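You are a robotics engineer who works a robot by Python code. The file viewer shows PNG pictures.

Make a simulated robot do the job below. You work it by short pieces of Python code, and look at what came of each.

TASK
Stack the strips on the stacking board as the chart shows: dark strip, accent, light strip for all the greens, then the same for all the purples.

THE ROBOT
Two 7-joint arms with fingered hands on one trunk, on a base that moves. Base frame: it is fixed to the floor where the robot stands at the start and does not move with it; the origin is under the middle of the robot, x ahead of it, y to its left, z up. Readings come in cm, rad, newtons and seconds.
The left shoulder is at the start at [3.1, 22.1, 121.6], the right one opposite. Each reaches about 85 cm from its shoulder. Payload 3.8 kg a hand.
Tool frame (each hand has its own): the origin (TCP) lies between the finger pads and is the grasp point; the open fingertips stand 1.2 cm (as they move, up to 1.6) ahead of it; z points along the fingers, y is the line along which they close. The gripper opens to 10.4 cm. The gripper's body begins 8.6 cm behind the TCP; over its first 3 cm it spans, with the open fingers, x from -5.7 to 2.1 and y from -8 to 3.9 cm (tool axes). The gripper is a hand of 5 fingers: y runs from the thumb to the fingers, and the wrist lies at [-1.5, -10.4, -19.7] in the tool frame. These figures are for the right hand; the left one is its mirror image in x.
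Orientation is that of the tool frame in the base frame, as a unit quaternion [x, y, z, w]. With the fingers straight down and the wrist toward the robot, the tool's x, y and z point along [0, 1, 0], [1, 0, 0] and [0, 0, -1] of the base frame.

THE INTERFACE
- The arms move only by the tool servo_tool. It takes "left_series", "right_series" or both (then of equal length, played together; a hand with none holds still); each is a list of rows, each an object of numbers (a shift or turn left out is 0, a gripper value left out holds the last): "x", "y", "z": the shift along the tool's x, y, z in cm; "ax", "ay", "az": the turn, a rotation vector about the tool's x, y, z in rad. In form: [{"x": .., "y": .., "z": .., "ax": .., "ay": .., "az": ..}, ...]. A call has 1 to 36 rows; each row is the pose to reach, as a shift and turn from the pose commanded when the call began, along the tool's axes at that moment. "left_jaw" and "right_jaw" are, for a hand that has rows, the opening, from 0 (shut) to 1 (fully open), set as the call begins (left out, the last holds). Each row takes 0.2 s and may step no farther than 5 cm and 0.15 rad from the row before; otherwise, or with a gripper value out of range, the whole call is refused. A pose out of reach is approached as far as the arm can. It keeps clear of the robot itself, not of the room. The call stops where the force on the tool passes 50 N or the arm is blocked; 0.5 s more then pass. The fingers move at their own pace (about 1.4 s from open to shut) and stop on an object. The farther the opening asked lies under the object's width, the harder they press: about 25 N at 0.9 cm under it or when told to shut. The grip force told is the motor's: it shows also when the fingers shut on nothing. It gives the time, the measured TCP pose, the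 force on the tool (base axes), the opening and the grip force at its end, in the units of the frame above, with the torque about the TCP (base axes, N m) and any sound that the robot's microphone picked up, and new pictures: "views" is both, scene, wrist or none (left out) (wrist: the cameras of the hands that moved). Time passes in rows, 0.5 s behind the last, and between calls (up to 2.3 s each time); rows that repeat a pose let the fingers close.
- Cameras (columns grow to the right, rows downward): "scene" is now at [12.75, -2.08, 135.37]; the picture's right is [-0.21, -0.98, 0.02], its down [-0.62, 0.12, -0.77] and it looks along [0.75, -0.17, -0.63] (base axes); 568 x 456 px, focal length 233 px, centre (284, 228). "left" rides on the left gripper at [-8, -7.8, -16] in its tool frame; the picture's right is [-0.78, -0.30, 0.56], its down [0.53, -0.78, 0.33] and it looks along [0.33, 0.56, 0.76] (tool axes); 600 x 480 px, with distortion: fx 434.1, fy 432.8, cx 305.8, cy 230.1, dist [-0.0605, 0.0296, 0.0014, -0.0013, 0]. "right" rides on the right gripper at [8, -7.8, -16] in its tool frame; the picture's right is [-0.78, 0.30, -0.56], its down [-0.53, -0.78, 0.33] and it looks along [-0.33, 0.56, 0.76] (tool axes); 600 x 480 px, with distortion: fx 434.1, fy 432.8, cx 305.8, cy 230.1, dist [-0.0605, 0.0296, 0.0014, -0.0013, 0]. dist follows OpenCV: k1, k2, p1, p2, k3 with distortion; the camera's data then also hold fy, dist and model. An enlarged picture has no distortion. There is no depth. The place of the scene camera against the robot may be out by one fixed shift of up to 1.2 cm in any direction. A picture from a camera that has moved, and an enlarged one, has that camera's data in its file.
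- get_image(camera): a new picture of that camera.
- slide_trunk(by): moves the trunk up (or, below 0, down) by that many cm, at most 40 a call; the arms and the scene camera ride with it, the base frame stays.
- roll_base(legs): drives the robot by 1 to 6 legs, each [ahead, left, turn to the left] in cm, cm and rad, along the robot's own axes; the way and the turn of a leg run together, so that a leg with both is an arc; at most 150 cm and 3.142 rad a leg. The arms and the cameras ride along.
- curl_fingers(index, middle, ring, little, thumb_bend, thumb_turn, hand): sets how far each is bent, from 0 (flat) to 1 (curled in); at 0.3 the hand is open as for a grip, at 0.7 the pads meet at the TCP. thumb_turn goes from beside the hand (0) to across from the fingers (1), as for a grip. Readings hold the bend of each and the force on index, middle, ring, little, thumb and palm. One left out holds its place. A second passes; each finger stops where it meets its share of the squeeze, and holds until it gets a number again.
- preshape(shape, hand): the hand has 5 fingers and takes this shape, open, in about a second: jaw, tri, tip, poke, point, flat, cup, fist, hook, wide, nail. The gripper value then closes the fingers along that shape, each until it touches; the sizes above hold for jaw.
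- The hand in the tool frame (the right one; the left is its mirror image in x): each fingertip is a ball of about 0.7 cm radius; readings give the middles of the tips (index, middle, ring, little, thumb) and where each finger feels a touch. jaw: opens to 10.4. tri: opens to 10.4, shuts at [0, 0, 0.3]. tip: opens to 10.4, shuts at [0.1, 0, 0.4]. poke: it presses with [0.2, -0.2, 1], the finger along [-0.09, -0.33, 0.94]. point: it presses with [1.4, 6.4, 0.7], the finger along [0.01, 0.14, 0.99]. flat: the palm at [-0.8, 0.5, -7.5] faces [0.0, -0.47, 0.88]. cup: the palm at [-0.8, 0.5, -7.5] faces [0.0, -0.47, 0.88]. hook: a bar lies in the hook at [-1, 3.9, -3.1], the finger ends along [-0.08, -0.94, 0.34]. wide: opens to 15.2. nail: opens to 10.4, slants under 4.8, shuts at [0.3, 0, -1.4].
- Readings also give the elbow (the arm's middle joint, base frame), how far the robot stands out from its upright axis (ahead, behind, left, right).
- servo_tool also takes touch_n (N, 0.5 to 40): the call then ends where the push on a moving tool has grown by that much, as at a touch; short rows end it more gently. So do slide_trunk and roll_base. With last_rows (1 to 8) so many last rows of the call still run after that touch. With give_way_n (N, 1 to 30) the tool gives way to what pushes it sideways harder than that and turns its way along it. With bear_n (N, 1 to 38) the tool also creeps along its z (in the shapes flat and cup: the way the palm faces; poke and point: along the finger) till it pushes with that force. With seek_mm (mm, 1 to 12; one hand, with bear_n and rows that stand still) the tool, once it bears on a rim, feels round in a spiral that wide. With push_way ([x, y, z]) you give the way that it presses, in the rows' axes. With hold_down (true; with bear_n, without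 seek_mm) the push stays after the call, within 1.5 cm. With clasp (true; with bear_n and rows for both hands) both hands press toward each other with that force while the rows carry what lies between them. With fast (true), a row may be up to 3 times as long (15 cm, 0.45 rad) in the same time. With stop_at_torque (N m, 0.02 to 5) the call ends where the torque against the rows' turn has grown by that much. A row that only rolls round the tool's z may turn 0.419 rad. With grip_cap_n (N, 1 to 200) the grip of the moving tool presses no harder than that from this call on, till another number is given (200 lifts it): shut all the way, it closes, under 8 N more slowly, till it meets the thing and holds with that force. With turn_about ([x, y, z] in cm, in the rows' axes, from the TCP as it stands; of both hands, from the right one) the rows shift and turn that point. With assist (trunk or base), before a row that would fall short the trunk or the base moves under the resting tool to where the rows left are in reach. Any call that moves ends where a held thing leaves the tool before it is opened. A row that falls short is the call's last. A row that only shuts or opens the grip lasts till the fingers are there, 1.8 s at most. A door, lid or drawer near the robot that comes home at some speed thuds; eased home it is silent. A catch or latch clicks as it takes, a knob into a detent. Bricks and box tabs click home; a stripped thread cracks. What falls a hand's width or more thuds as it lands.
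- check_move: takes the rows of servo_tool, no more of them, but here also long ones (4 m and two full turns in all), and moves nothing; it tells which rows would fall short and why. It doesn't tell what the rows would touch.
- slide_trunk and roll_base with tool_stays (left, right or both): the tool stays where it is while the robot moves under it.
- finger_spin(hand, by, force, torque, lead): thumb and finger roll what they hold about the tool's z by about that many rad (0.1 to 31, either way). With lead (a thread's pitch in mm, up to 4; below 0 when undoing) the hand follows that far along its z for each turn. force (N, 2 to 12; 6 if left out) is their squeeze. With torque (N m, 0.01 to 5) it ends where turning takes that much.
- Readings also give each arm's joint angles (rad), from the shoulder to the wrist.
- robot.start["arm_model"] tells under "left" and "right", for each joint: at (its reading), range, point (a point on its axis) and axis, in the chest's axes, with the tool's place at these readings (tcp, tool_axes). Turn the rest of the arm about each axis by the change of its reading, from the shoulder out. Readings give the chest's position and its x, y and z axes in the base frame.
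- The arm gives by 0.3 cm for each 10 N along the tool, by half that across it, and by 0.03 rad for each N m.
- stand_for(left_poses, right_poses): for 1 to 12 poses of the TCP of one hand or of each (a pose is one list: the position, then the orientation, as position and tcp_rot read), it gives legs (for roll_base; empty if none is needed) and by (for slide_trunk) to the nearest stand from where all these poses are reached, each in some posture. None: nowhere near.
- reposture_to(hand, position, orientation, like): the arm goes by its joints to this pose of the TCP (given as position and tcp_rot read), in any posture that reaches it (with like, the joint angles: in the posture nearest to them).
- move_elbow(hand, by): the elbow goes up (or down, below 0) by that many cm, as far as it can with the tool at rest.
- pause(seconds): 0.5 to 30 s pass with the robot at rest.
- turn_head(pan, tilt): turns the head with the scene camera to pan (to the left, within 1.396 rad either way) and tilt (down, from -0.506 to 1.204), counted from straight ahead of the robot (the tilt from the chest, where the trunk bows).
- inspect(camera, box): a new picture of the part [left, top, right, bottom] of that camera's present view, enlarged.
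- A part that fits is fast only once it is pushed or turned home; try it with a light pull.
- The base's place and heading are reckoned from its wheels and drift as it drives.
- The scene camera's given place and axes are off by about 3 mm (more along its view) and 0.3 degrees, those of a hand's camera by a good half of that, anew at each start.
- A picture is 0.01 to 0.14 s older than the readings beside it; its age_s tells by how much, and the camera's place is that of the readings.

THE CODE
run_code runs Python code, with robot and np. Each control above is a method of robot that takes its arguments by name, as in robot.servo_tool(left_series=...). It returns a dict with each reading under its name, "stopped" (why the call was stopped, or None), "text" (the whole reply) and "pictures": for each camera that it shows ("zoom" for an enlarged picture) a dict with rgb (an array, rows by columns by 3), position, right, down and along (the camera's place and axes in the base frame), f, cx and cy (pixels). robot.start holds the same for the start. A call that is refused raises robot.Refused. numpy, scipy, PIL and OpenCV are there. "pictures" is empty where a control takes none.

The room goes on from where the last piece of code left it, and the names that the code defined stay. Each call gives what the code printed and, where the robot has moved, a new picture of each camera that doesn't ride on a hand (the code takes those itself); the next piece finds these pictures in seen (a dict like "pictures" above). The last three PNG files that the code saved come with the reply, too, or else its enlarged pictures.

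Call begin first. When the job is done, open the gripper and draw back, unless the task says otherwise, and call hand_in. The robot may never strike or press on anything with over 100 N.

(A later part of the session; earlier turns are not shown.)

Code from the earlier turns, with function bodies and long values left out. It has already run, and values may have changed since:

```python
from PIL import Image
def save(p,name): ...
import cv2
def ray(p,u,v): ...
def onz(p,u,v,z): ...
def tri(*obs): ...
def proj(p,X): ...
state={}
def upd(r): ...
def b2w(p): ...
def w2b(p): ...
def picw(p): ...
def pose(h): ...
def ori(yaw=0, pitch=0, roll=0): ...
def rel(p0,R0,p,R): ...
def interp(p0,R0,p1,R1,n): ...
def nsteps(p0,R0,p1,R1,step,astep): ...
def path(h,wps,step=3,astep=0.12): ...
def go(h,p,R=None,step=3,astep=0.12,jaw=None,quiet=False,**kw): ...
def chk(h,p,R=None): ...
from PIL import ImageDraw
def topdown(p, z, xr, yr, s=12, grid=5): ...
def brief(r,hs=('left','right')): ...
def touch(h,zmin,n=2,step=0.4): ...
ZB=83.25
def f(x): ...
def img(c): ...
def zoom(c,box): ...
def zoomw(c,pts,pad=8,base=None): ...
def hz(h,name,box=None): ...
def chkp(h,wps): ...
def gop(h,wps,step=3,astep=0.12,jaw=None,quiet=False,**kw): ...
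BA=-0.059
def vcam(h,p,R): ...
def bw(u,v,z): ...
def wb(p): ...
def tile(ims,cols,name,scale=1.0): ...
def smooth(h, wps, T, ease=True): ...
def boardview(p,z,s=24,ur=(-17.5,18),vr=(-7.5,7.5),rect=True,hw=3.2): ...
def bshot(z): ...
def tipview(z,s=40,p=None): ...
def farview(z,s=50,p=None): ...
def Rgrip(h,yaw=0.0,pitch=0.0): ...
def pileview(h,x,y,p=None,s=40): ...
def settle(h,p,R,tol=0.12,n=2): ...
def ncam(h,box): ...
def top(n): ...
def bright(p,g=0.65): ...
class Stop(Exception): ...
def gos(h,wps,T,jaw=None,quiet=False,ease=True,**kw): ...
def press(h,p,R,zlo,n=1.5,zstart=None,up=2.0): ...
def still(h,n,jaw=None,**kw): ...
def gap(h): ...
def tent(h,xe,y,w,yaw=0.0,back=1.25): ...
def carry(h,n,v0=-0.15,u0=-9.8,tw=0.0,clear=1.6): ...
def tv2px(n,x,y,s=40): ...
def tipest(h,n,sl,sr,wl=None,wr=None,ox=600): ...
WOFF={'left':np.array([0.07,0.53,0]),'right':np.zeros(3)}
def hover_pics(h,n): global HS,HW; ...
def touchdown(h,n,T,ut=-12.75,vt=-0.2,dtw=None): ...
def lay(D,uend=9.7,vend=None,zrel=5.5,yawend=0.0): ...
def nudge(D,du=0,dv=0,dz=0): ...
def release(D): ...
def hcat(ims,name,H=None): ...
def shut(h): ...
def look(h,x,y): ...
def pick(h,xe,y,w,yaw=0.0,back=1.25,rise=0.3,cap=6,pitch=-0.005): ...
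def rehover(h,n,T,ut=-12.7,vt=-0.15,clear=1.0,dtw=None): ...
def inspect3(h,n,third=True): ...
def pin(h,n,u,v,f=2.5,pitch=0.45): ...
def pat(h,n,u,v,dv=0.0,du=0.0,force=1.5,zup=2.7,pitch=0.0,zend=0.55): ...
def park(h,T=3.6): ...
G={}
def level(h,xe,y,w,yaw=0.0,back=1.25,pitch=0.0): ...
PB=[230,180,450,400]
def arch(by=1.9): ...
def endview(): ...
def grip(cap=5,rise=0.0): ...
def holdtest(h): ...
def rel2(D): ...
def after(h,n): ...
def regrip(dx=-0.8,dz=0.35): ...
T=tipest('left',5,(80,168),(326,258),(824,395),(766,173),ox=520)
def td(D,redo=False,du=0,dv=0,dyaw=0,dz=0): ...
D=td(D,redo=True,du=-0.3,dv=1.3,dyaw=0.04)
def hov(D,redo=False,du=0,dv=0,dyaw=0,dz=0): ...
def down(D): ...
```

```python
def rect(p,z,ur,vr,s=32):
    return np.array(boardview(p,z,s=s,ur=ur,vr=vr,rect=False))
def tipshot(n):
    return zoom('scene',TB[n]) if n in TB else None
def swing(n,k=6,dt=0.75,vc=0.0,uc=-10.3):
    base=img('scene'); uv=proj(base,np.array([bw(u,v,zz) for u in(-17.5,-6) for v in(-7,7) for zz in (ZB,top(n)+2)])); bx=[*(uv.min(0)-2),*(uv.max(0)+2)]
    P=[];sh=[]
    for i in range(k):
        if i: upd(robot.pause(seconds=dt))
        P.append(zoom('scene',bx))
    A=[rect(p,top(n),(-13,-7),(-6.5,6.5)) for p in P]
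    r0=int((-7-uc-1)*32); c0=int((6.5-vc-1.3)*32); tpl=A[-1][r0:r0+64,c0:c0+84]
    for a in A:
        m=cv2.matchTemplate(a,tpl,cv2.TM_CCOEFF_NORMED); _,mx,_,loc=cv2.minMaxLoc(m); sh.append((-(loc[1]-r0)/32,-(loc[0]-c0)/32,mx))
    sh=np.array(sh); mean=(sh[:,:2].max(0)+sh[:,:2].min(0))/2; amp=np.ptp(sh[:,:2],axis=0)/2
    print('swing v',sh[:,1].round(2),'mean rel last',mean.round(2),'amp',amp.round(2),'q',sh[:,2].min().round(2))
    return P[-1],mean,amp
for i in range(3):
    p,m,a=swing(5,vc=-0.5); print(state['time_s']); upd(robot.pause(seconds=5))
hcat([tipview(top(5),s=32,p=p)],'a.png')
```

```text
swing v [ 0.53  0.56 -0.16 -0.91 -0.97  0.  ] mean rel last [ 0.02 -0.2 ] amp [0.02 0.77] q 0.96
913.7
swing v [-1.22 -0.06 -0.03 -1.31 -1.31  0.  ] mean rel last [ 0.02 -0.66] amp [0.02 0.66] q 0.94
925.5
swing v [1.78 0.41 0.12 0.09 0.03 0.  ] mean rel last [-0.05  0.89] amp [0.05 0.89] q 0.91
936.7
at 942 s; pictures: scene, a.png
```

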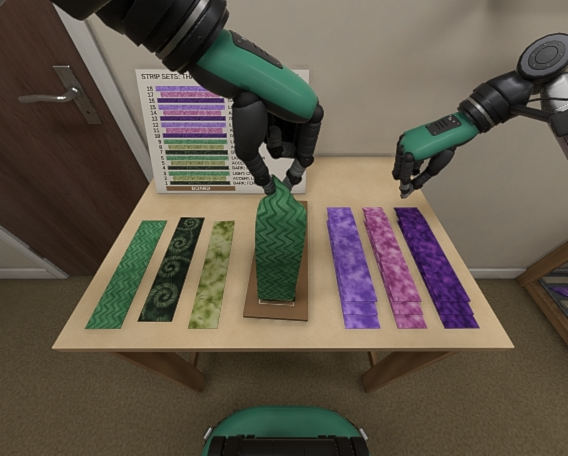

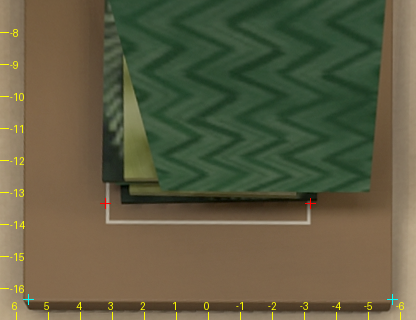

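```python
def edge(D,dv=0.0,dyaw=0.0,dip=0.6,first=True):
    # D: u = hand's u when the tip hangs at the stack's end, z = hand's z when the tip is level with the top
    h=D['h']; D['v']+=dv; D['yaw']+=dyaw; R=Rgrip(h,BA+D['yaw']); u,v,z=D['u'],D['v'],D['z']
    if not first:
        q=wb(pose(h)[0]); gos(h,[(bw(u+1.0,q[1],z-0.2),None),(bw(u-0.3,q[1],z+0.3),None)],2.4,quiet=True)
    gos(h,[(bw(u-1.3,v,max(z+0.3,min(wb(pose(h)[0])[2],z+0.9))),R)],2.4,quiet=True)
    gos(h,[(bw(u-1.2,v,z-dip),R)],1.2,quiet=True)
    gos(h,[(bw(u+1.6,v,z-dip),R)],7.0,quiet=True,ease=False)
    ims=[tipview(top(D['n']),s=32)]
    gos(h,[(bw(u+2.8,v,z-dip-0.5),R),(bw(u+4.0,v,z-dip-1.7),R)],2.4,quiet=True)
    print('down',wb(pose(h)[0]).round(2),gap(h))
    return ims+[tipview(top(D['n']+1),s=32)]
D['u']=-9.7; D['v']=-0.15
hcat(edge(D),'a.png')
```

```text
down [ -5.72  -0.18 105.99] (0.24, -0.2)
at 957 s; pictures: scene, a.png
```

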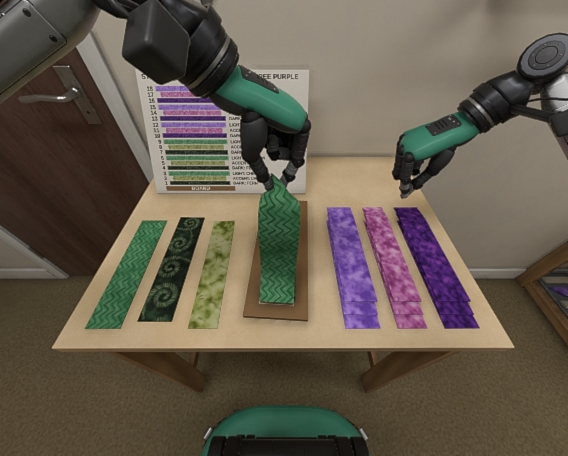

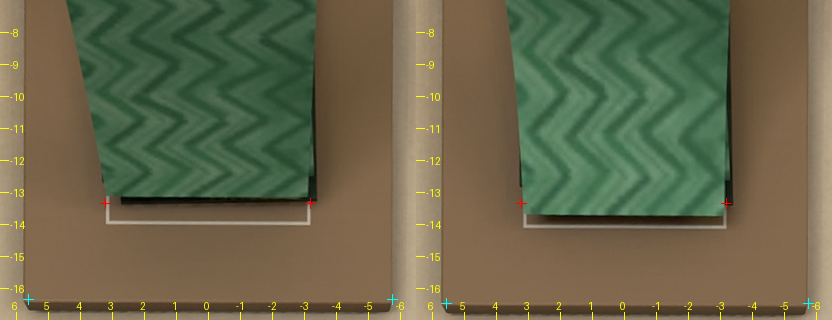

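```python
def lay(D,uend=9.7,vend=None,zrel=5.5,yawend=0.0):
    h=D['h']; n=D['n']; t=top(n); vend=D['vt'] if vend is None else vend
    q=wb(pose(h)[0]); wps=[]; e=np.array([uend,vend,t+zrel])
    for a,b in ((0.25,0.25),(0.5,0.45),(0.75,0.35)):
        p=q+(e-q)*a+np.array([b,0,b])*0.6
        wps.append((bw(*p),Rgrip(h,BA+D['yaw']*(1-a)+yawend*a)))
    wps.append((bw(*e),Rgrip(h,BA+yawend)))
    gos(h,wps,5.6,quiet=True); print('laid',wb(pose(h)[0]).round(2),gap(h))
    return [bv(n+1)]
def bv(n,s=18): 
    im=boardview(bshot(top(n)),top(n),s=s); d=ImageDraw.Draw(im)
    for u in (-14,-13,-12):
        y=(18-u)*s; d.line([(0,y),(30,y)],fill=(255,255,0)); d.text((32,y-5),str(u),fill=(255,255,0))
    return im
def nudge(D,du=0,dv=0,dz=0):
    h=D['h']; p,R=pose(h); q=wb(p)
    gos(h,[(bw(q[0]+du,q[1]+dv,q[2]+dz),R)],1.2,quiet=True); print('at',wb(pose(h)[0]).round(2))
    return bv(D['n']+1)
ims=lay(D,uend=9.8,vend=-0.1,yawend=0.05); ims.append(nudge(D,0.5))
hcat(ims,'a.png')
```

```text
laid [ 9.63 -0.14 90.18] (0.24, -0.2)
at [10.17 -0.11 90.09]
at 964 s; pictures: scene, a.png
```

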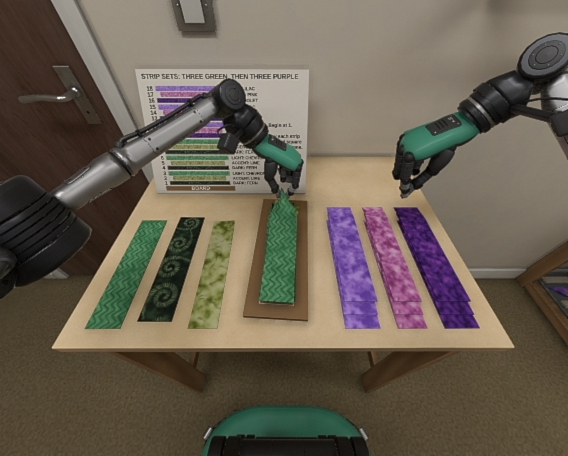

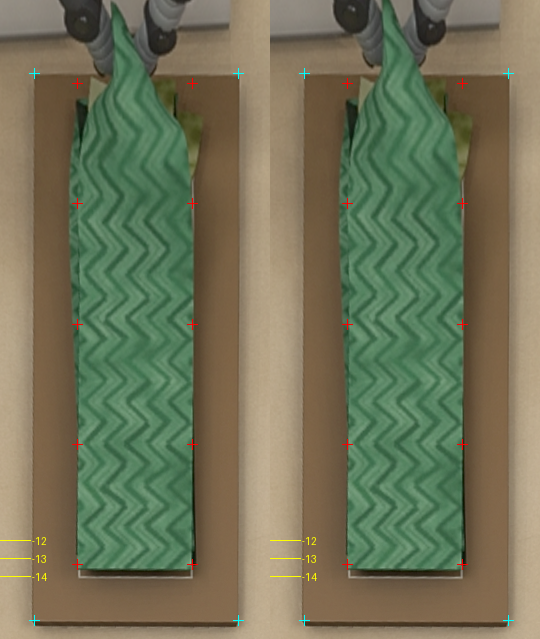

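```python
hcat([nudge(D,0.8),bright(ncam('left',[220,100,600,480]),0.8)],'a.png',H=560)
```

```text
at [11.04 -0.29 90.09]
at 965 s; pictures: scene, a.png
```

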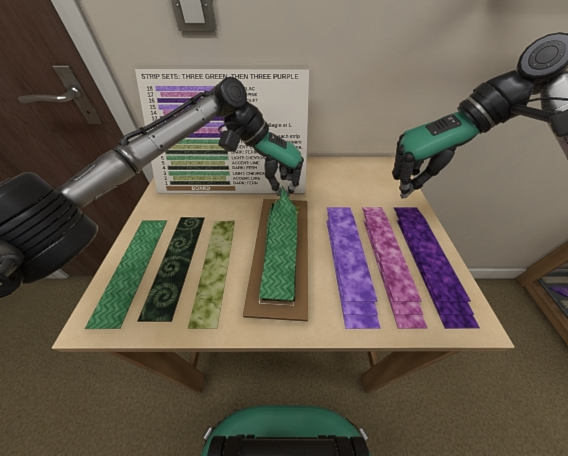

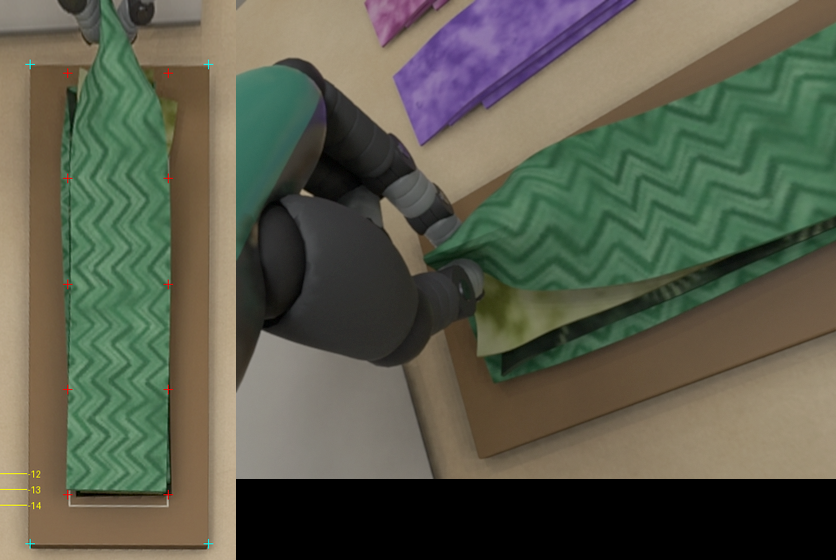

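```python
hcat(rel2(D),'a.png',H=460)
```

```text
at 969 s; pictures: scene, a.png
```

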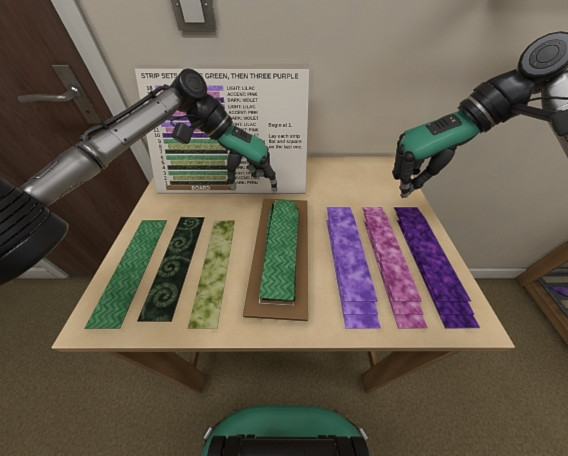

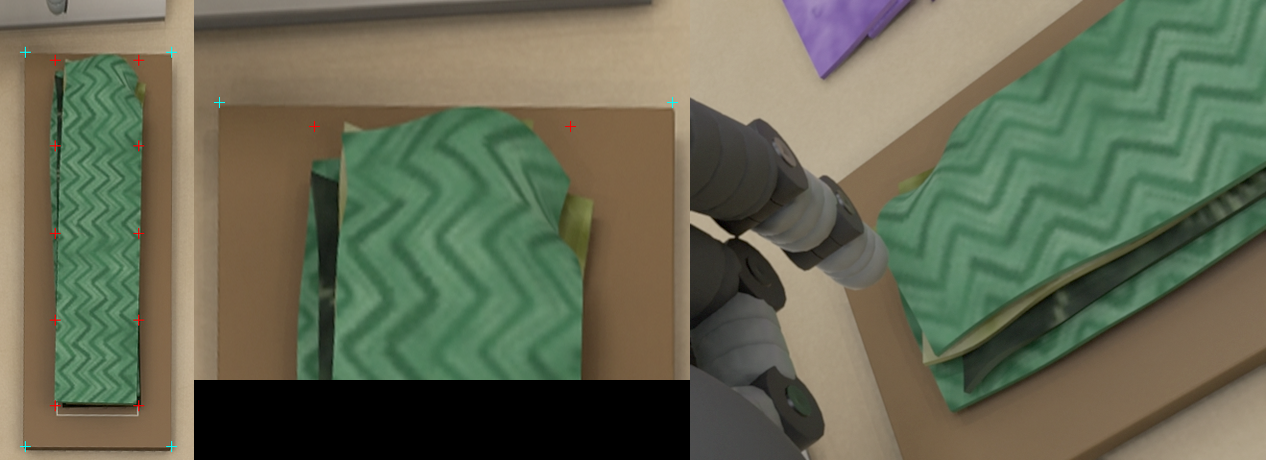

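```python
shut('left')
pat('left',6,12.3,-0.9,dv=0.3)
gos('left',[(bw(12,7,top(6)+5.5),Rgrip('left',BA))],1.6,quiet=True)
ims=[farview(top(6),s=33)]
hcat(ims+look('left',71.1,24.8),'a.png')
```

```text
pat [12.15 -0.81 85.53] over top 0.54 False
at 986 s; pictures: scene, a.png
```

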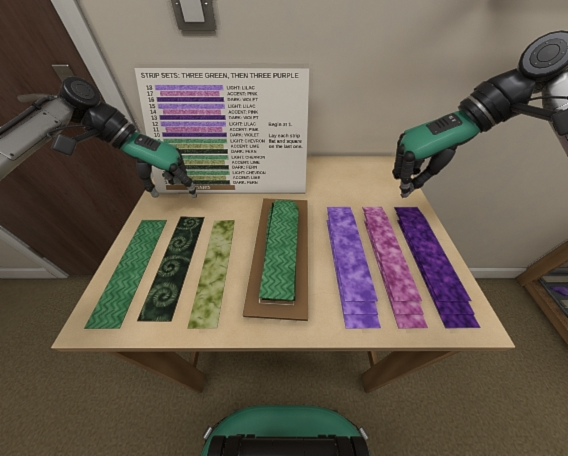

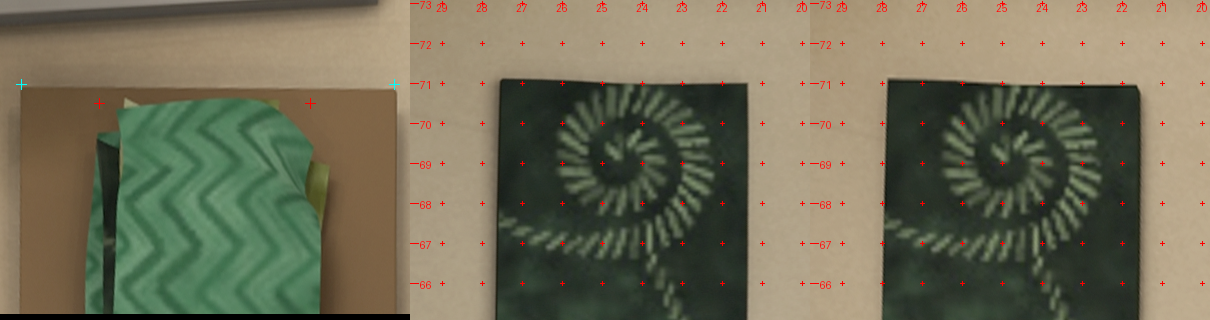

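```python
def regrip(dx=-0.9,dz=0.3):
    h=G['h']; r=still(h,3,0.22,grip_cap_n=4); g=[gap(h)]
    r=still(h,2,0.34); g.append(gap(h))
    tgt=np.array([G['x']+dx,G['y'],G['z']+dz])
    for i in range(3):
        go(h,tgt,G['R'],quiet=True)
        if np.abs(pose(h)[0]-tgt).max()<0.13: break
    r=still(h,3,0.18,grip_cap_n=3); g.append(gap(h)); print(g)
    return [bright(ncam(h,PB),0.7)]
level('left',71.05,24.58,6.3,back=0.6,pitch=0.006)
ims=[arch(1.3),endview(),arch(2.6),endview()]
tile(ims,4,'a.png',0.5)
```

```text
level 0.006 [70.48 24.57 83.06] 0.0 0.9
 level -0.006 [70.39 24.36 83.19] 1.1 0.1
 level 0.006 [70.51 24.77 83.17] 0.8 0.7
arch (4.76, -0.21) [0.0, 0.0, 0.0, 0.1, 2.7, 0.1] [70.45 24.74 83.29]
arch (2.88, -0.06) [0.9, 0.1, 0.1, 0.0, 1.1, 0.0] [70.36 24.77 83.14]
at 999 s; pictures: scene, a.png
```

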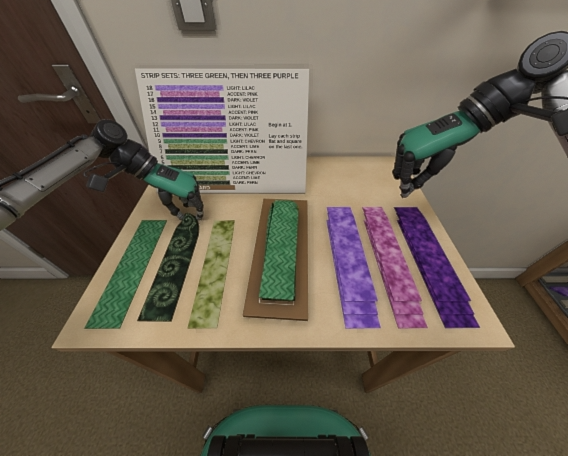

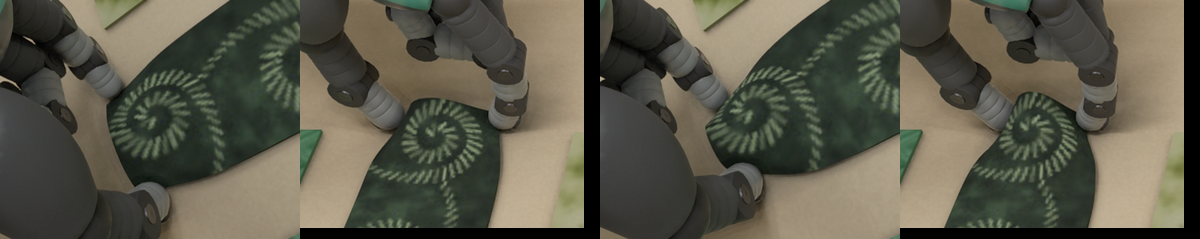

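```python
HANG=23.3
def hover_all(h,n):
    global HS,HW,SW
    HS,SW,amp=swing(n,k=6,dt=0.7,vc=0.3*(1 if h=='left' else -1),uc=-9.3)
    HW=zoomw(h,[bw(u,v,zz) for u in(-17,-10) for v in(-5,5) for zz in (top(n),top(n)+3)],pad=5)
    HW['position']=HW['position']+WOFF[h]
    return [tipview(top(n),p=HS),HW]
def tipest(h,n,sl,sr,wl=None,wr=None,ox=520):
    a=tv2px(n,*sl); b=tv2px(n,*sr); zs=[]
    for s_,w_ in ((a,wl),(b,wr)):
        if w_ is None: zs.append(None); continue
        zz=np.arange(top(n)-1,top(n)+5,0.02)
        e=np.array([wb(onz(HS,*s_,z))[:2]-wb(onz(HW,w_[0]-ox,w_[1],z))[:2] for z in zz])
        i=np.argmin(e[:,0]**2+0.15*e[:,1]**2); zs.append(zz[i]); print('corner z %.2f res'%zz[i],e[i].round(2))
    z=np.mean([q for q in zs if q is not None])
    L=wb(onz(HS,*a,zs[0] or z)); Rr=wb(onz(HS,*b,zs[1] or z))
    c=(L+Rr)/2+[SW[0],SW[1],0]; tw=np.arctan2(-(L-Rr)[0],(L-Rr)[1]); p,R=pose(h)
    y=R.apply([0,1,0]); hy=np.arctan2(y[1],y[0])-(-np.pi/2 if h=='left' else np.pi/2)-BA
    T=dict(off=c-wb(p),tw=tw,hy=hy); print('tip',c.round(2),'width',np.linalg.norm(L-Rr).round(2),'twist %.3f'%tw,'off',T['off'].round(2),'hand yaw %.3f'%hy)
    return T
def mkD(h,n,T,ut=-12.8,vt=0.0,dtw=None):
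    dy=-T['tw'] if dtw is None else dtw
    o=T['off']; c,s=np.cos(dy),np.sin(dy); o2=np.array([c*o[0]-s*o[1],s*o[0]+c*o[1]])
    D=dict(u=ut-o2[0],v=vt-o2[1],z=top(n)-o[2],yaw=T['hy']+dy,h=h,n=n,vt=vt); print({k:(round(float(x),2) if isinstance(x,float) else x) for k,x in D.items()}); return D
def fetch(n,cap=5):
    h=G['h']; ims=regrip()+grip(cap); tile(ims,4,'b.png',0.45)
    if holdtest(h):
        carry(h,n,clear=1.3,v0=-0.3*(1 if h=='left' else -1),u0=-10.0)
        hcat(hover_all(h,n),'a.png')
fetch(6)
```

```text
[(1.52, -0.01), (2.96, -0.07), (1.81, -0.06)]
grip at [69.64 24.45 83.56]
[(1.81, -0.06), (0.41, -0.04), (0.27, -0.11), (0.27, -0.11)] 4.8
hold (0.27, -0.11) (0.27, -0.11)
peeled (0.28, -0.11)
hover [-10.    -0.4  109.61] (0.28, -0.11)
swing v [ 0.78  0.19 -0.25  0.69 -0.12  0.  ] mean rel last [0.14 0.27] amp [0.23 0.52] q 0.97
at 1038 s; pictures: scene, b.png, a.png
```

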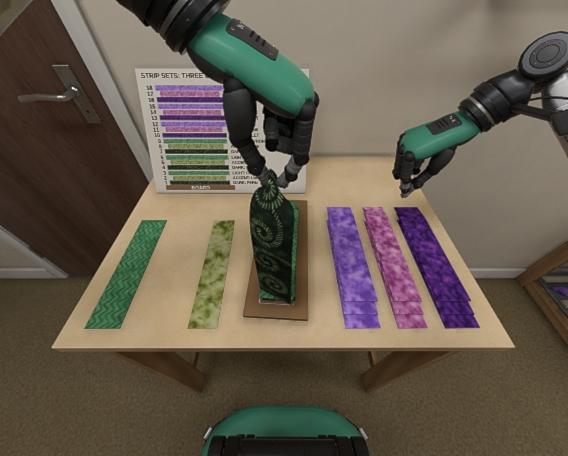

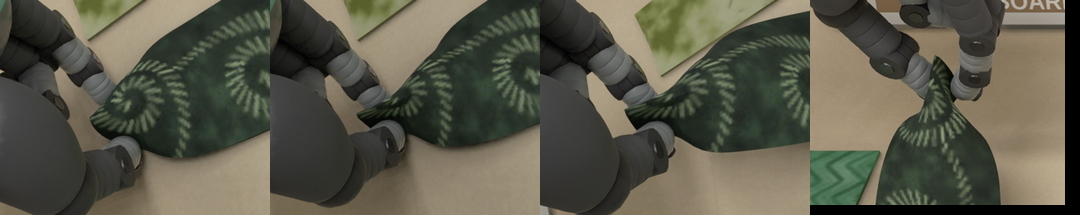

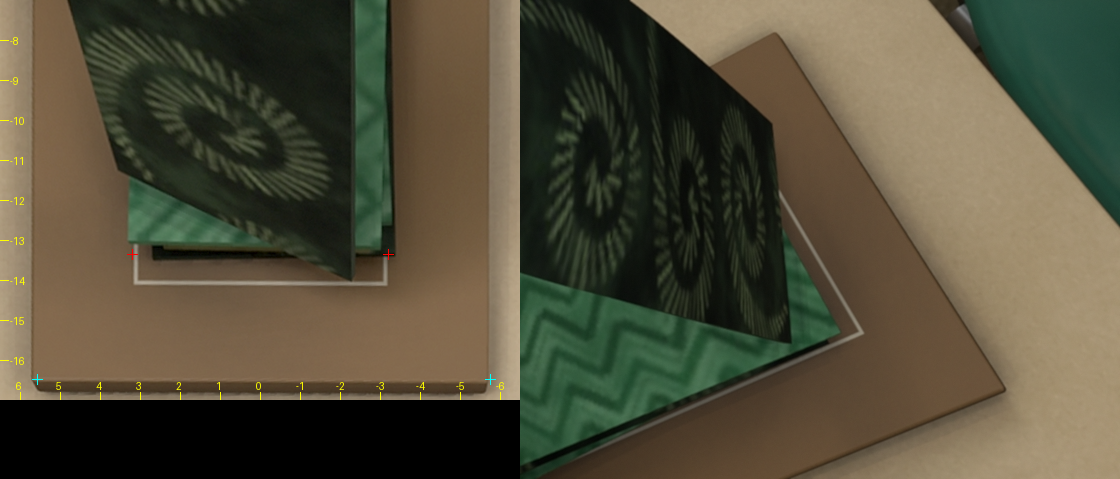

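```python
T=tipest('left',6,(118,170),(353,281),(791,343),(772,124))
D=mkD('left',6,T,ut=-13.0)
hcat(edge(D),'a.png')
```

```text
corner z 85.83 res [-0.06  0.5 ]
corner z 85.77 res [-0.05  0.42]
tip [-12.87   0.82  85.8 ] width 6.35 twist -0.438 off [ -2.87   1.22 -23.81] hand yaw 0.000
{'u': -9.88, 'v': 0.11, 'z': 108.8, 'yaw': 0.44, 'h': 'left', 'n': 6, 'vt': 0.0}
down [-5.8500e+00  6.0000e-02  1.0639e+02] (0.2, -0.07)
at 1052 s; pictures: scene, a.png
```

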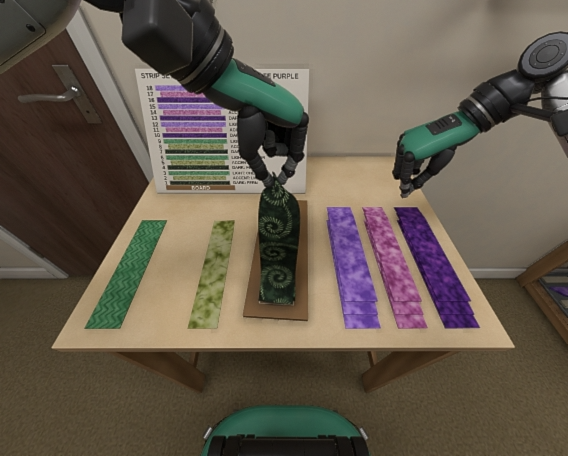

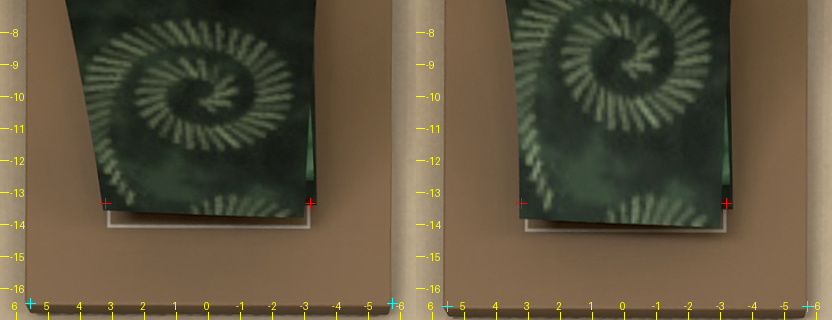

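```python
np.set_printoptions(suppress=True)
def tipz(n):
    return zoomw('scene',[bw(u,v,zz) for u in(-17.5,-6) for v in(-7,7) for zz in (ZB,top(n))],pad=2)
def layto(D,utip,target=-12.95,vend=None,yawend=0.0,u0=9.6,zrel=5.5):
    n=D['n']+1; z=top(n); h=D['h']
    ref=rect(tipz(n),z,(-16,-8),(-4,4),s=40); r0=int((-8-(utip+2.0))*40); tpl=ref[r0:r0+72,90:230]
    def disp():
        a=rect(tipz(n),z,(-16,-8),(-4,4),s=40); m=cv2.matchTemplate(a,tpl,cv2.TM_CCOEFF_NORMED); _,mx,_,loc=cv2.minMaxLoc(m)
        return -(loc[1]-r0)/40,-(loc[0]-90)/40,mx
    lay(D,uend=u0,vend=vend,yawend=yawend,zrel=zrel); q0=wb(pose(h)[0]); vv=D['vt'] if vend is None else vend; R=Rgrip(h,BA+yawend); uu=u0
    for i in range(7):
        du,dv,mx=disp(); need=target-(utip+du); print('  tip %.2f dv %.2f q %.2f hand'%(utip+du,dv,mx),wb(pose(h)[0]).round(2))
        if need<0.15 or mx<0.6 or uu>11.7: break
        uu+=min(max(need*0.8,0.25),0.6)
        gos(h,[(bw(uu,vv,top(D['n'])+zrel),R)],1.0,quiet=True)
    return [bv(n),bright(ncam(h,[220,100,600,480]),0.8)]
hcat(layto(D,-13.95,vend=0.0,yawend=0.05),'a.png',H=560)
```

```text
laid [ 9.43 -0.   90.55] (0.2, -0.07)
  tip -13.90 dv 0.00 q 0.99 hand [ 9.43 -0.   90.55]
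  tip -13.67 dv -0.17 q 0.98 hand [10.28  0.07 90.34]
  tip -13.15 dv -0.25 q 0.98 hand [10.77 -0.19 90.65]
  tip -13.00 dv -0.28 q 0.97 hand [11.    0.17 90.5 ]
at 1061 s; pictures: scene, a.png
```

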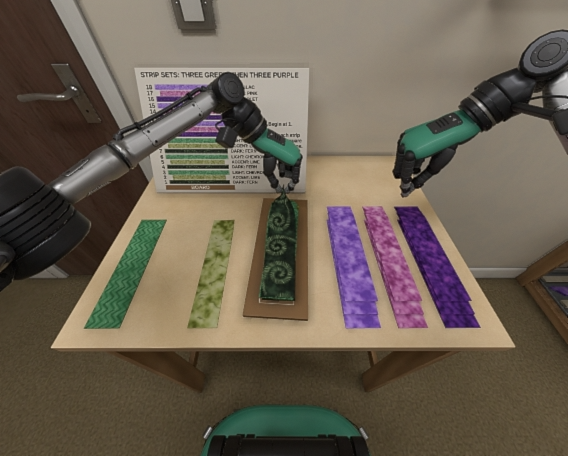

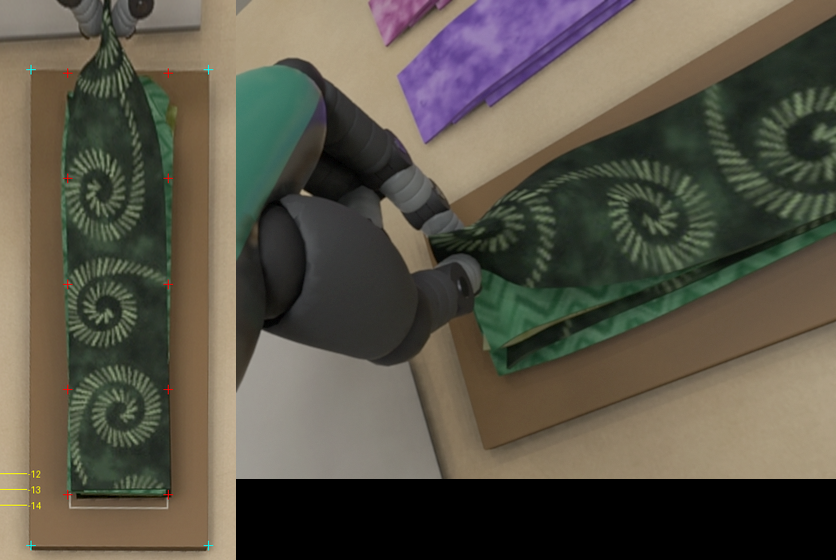

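```python
nudge(D,0,-0.25)
hcat(rel2(D),'a.png',H=420)
```

```text
at [11.03 -0.09 90.45]
at 1066 s; pictures: scene, a.png
```

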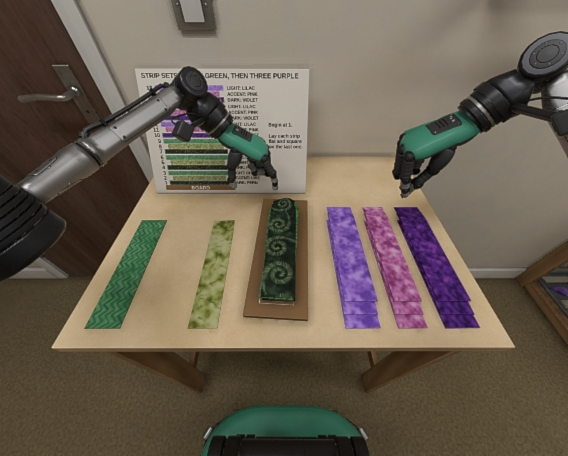

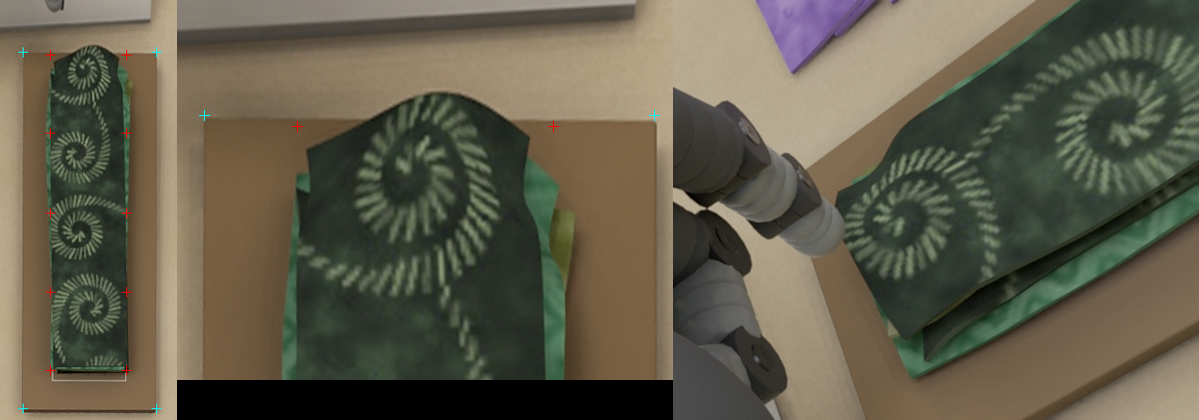

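```python
def finish(h,n,pats,nxt=None):
    s=1 if h=='left' else -1
    shut(h)
    for u,v,dv in pats: pat(h,n,u,v,dv=dv,zup=2.9,zend=0.4)
    gos(h,[(bw(12,7*s,top(n)+5.5),Rgrip(h,BA))],1.6,quiet=True)
    ims=[farview(top(n),s=33)]
    hcat(ims+(look(*nxt) if nxt else []),'a.png')
finish('left',7,[(12.2,-0.3,0.0)],('left',69.9,15.9))
```

```text
pat [12.2  -0.23 85.68] over top 0.40 False
at 1083 s; pictures: scene, a.png
```

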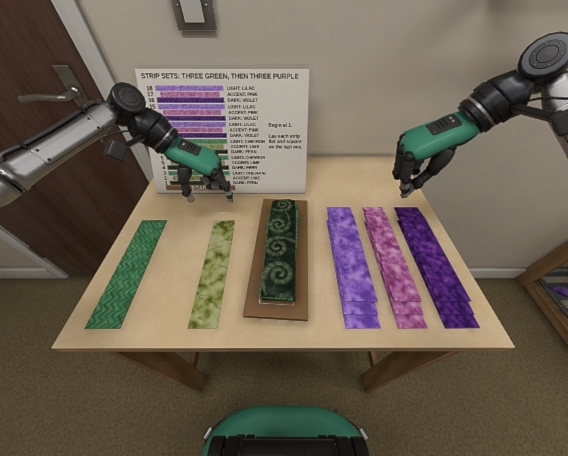

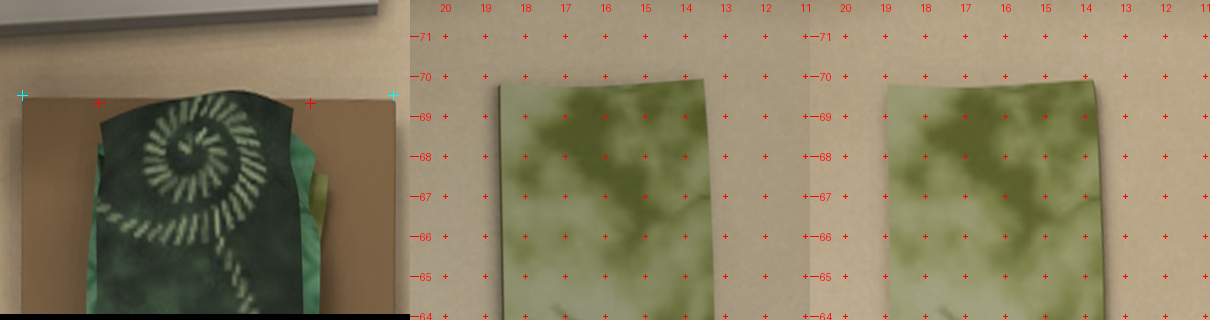

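```python
def start(h,x,y,w,yaw=0.0,pitch=0.006):
    level(h,x,y,w,yaw=yaw,back=0.55,pitch=pitch)
    ims=[arch(1.2),endview(),arch(2.3 if w<6 else 2.6),endview()]
    tile(ims,4,'a.png',0.45)
start('left',69.85,16.2,5.3,yaw=0.02)
```

```text
level 0.006 [69.3  16.09 83.15] 0.0 0.8
 level -0.006 [69.24 16.37 83.12] 2.4 0.0
 level 0.006 [69.35 16.26 83.13] 0.8 0.2
 level 0.012 [69.39 16.1  83.11] 0.1 1.0
 level 0.006 [69.25 16.26 83.24] 0.9 0.2
arch (4.12, -0.15) [1.1, 0.0, 0.0, 0.0, 1.0, 0.1] [69.23 16.19 83.18]
arch (2.2, 0.01) [2.5, 0.0, 0.0, 0.0, 0.4, 0.0] [69.18 16.16 83.24]
at 1101 s; pictures: scene, a.png
```

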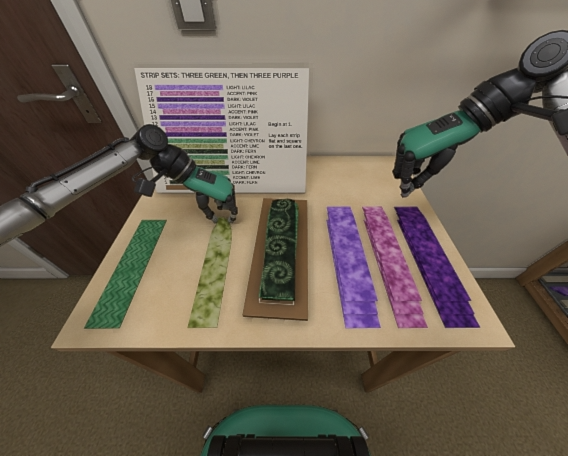

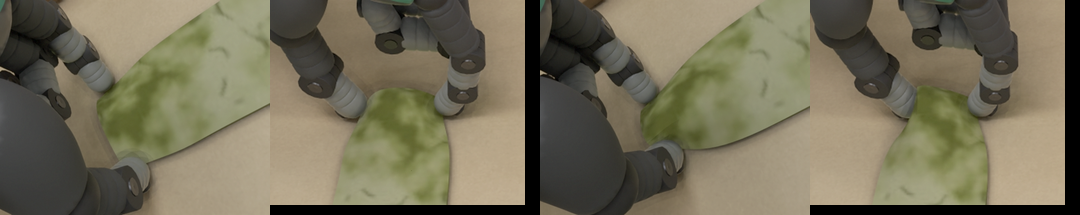

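```python
def regrip():
    h=G['h']; nar=G['w']<6; dx=-0.85; dz=0.15 if nar else 0.25
    r=still(h,3,0.18 if nar else 0.22,grip_cap_n=4); g=[gap(h)]
    r=still(h,2,0.29 if nar else 0.34); g.append(gap(h))
    tgt=np.array([G['x']+dx,G['y'],G['z']+dz])
    for i in range(3):
        go(h,tgt,G['R'],quiet=True)
        if np.abs(pose(h)[0]-tgt).max()<0.13: break
    r=still(h,3,0.16,grip_cap_n=3); g.append(gap(h)); print(g)
    return [bright(ncam(h,PB),0.7)]
fetch(7)
```

```text
[(1.32, -0.03), (2.49, -0.06), (1.49, 0.06)]
grip at [68.31 16.34 83.61]
[(1.17, 0.08), (0.24, 0.07), (0.11, 0.12), (0.11, 0.12)] 5.2
hold (0.11, 0.12) (0.11, 0.12)
peeled (0.11, 0.12)
hover [-10.09  -0.2  110.  ] (0.11, 0.12)
swing v [0.   1.   0.88 0.03 1.16 0.  ] mean rel last [0.14 0.58] amp [0.14 0.58] q 0.99
at 1139 s; pictures: scene, b.png, a.png
```

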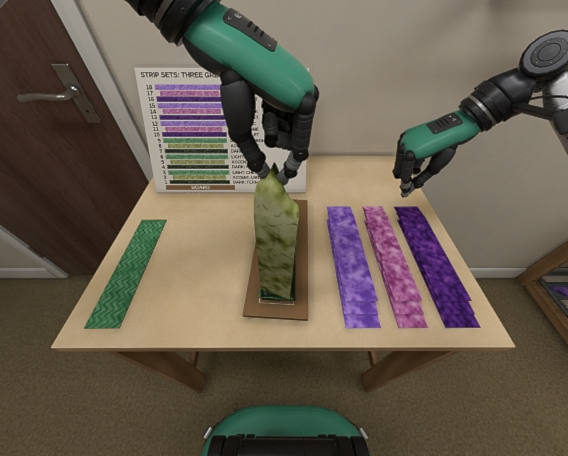

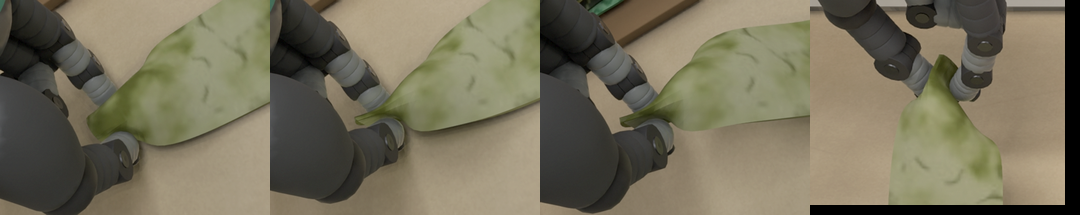

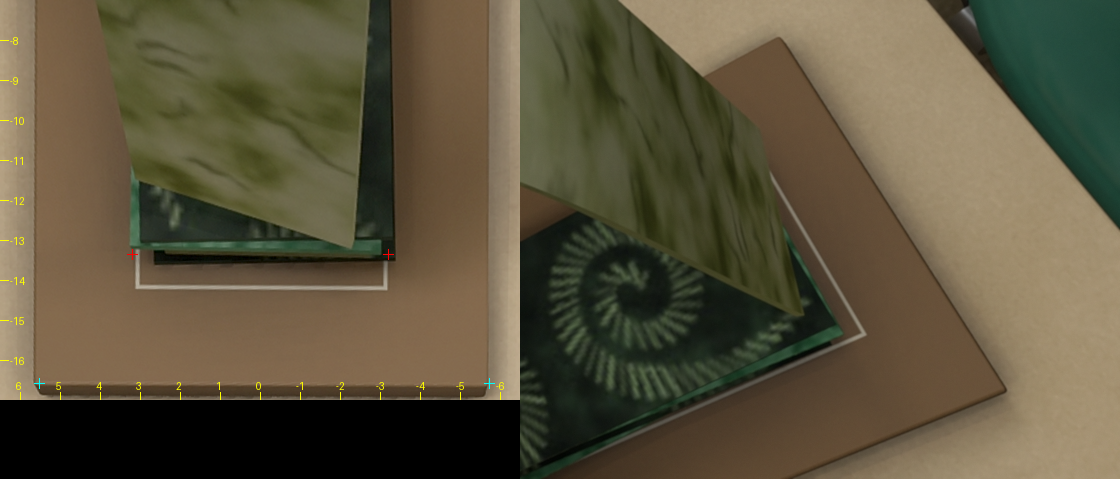

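```python
T=tipest('left',7,(134,178),(354,248),(802,316),(759,128))
D=mkD('left',7,T,ut=-13.0)
hcat(edge(D),'a.png')
```

```text
corner z 87.22 res [-0.04  0.32]
corner z 87.08 res [-0.03  0.23]
tip [-13.06   0.84  87.15] width 5.48 twist -0.297 off [ -2.97   1.04 -22.85] hand yaw 0.004
{'u': -9.85, 'v': -0.13, 'z': 108.13, 'yaw': 0.3, 'h': 'left', 'n': 7, 'vt': 0.0}
down [ -5.9   -0.14 105.76] (0.19, 0.09)
at 1154 s; pictures: scene, a.png
```

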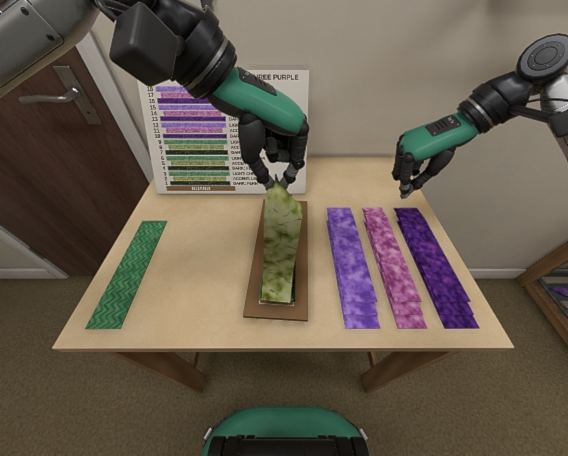

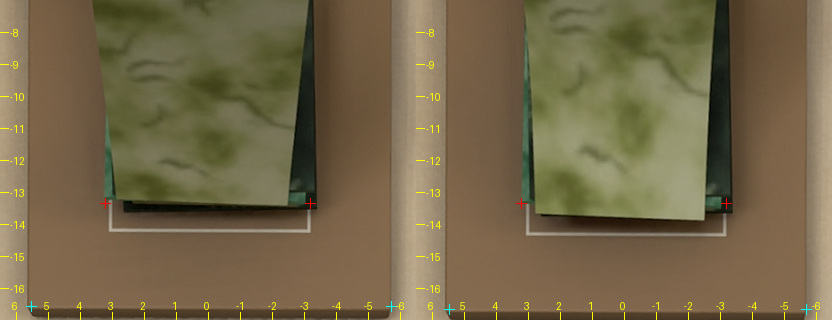

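```python
hcat(layto(D,-13.75,vend=0.0,yawend=0.05),'a.png',H=520)
```

```text
laid [ 9.49  0.08 90.77] (0.19, 0.09)
  tip -13.72 dv 0.00 q 0.99 hand [ 9.49  0.08 90.77]
  tip -13.53 dv -0.10 q 0.99 hand [10.31 -0.01 90.75]
  tip -13.10 dv -0.12 q 0.99 hand [10.72  0.02 90.86]
  tip -12.95 dv -0.10 q 0.99 hand [10.84 -0.14 90.76]
at 1163 s; pictures: scene, a.png
```

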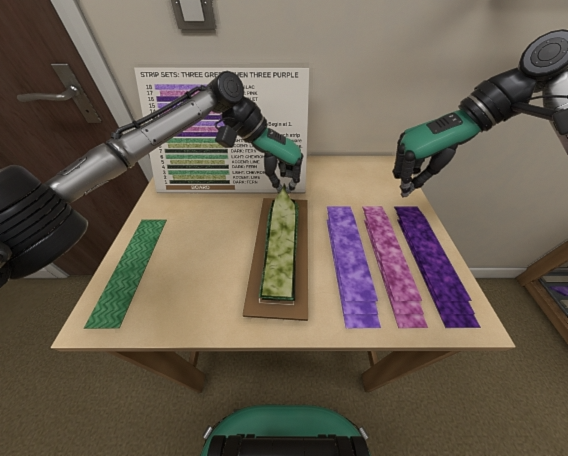

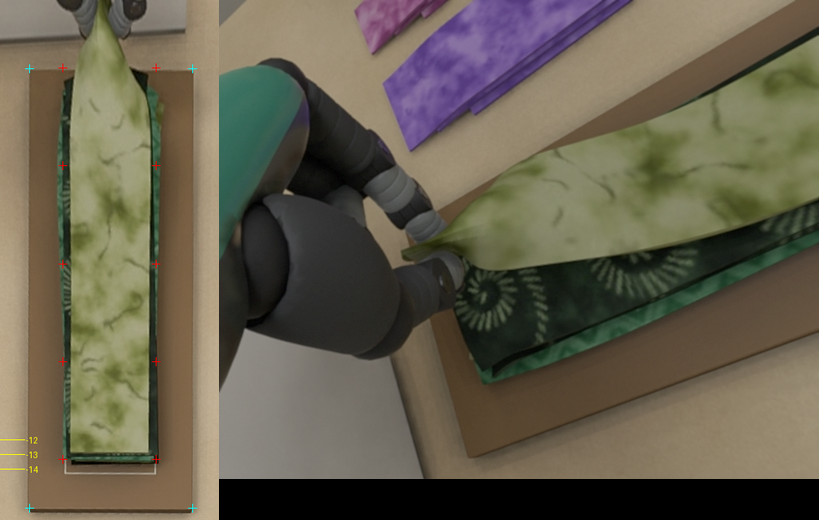

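```python
hcat(rel2(D),'a.png',H=400)
```

```text
at 1166 s; pictures: scene, a.png
```

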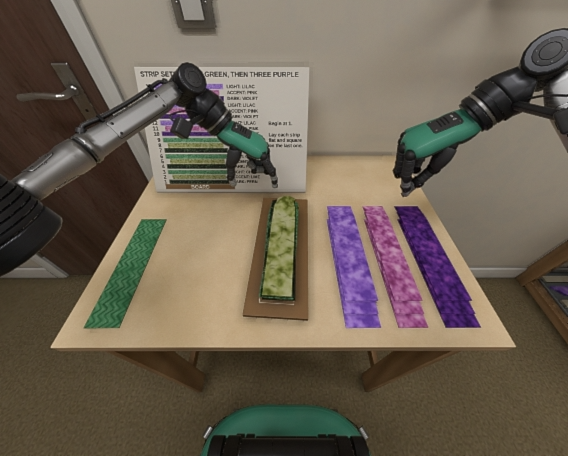

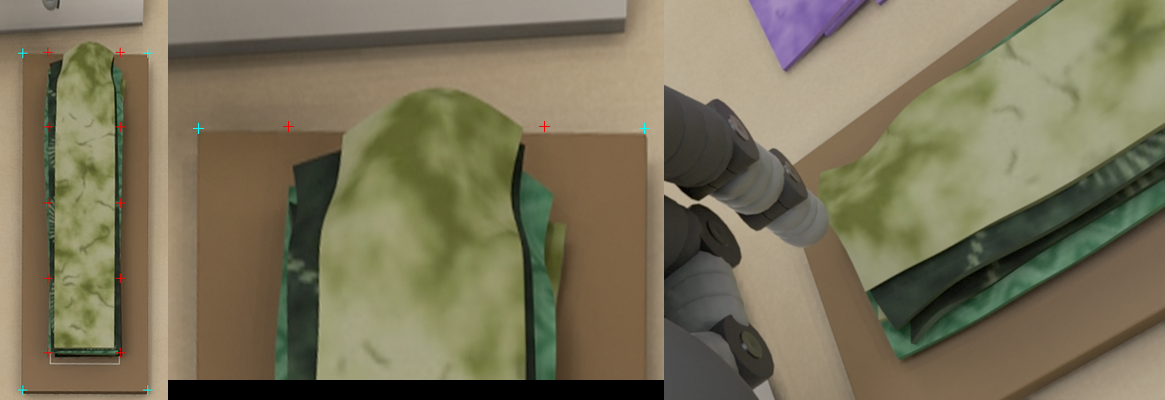

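```python
finish('left',8,[(12.2,-0.5,0.3)],('left',69.8,34.1))
```

```text
pat [12.18 -0.54 86.27] over top 0.70 True
at 1185 s; pictures: scene, a.png
```

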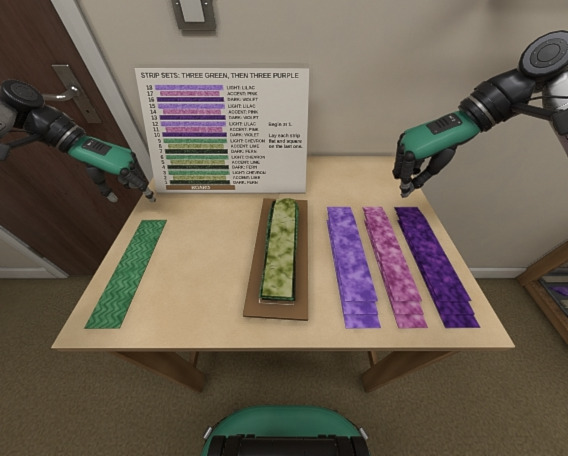

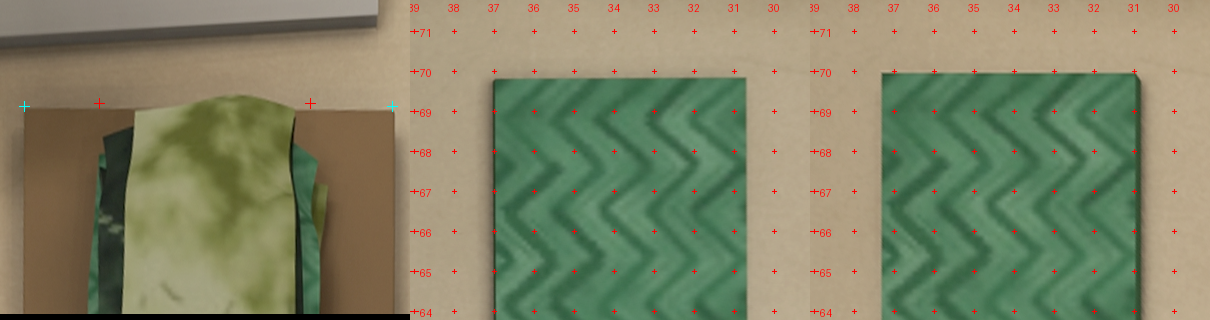

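```python
start('left',69.9,33.97,6.3)
```

```text
level 0.006 [69.23 34.13 83.24] 0.4 0.6
arch (5.18, -0.13) [0.1, 0.1, 0.1, 0.1, 0.3, 0.0] [69.24 34.13 83.23]
arch (2.9, -0.23) [0.1, 0.1, 0.0, 0.0, 1.9, 0.0] [69.41 34.08 83.22]
at 1194 s; pictures: scene, a.png
```

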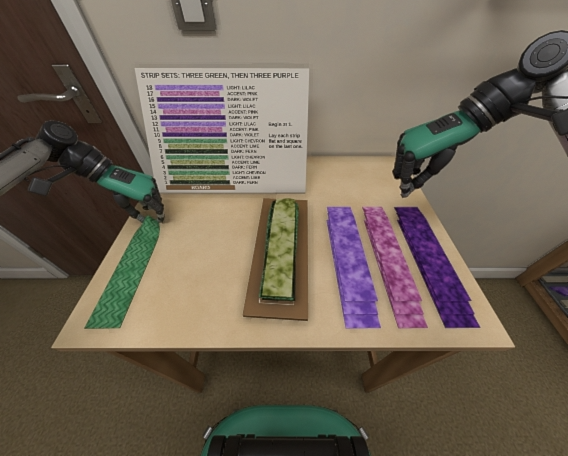

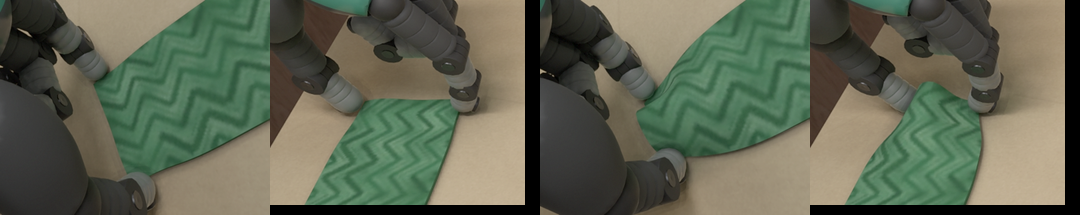

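```python
r=still('left',2,0.42); ims=[bright(ncam('left',PB),0.7)]
tgt=np.array([G['x']-0.85,G['y']+0.2,G['z']+0.2])
for i in range(2): go('left',tgt,G['R'],quiet=True)
print(pose('left')[0]); ims.append(endview())
r=still('left',3,0.2,grip_cap_n=3); print(gap('left'))
tile(ims+[bright(ncam('left',PB),0.7),endview()],4,'a.png',0.5)
```

```text
[68.56114021 33.90668597 83.55      ]
(2.45, -0.02)
at 1198 s; pictures: scene, a.png
```

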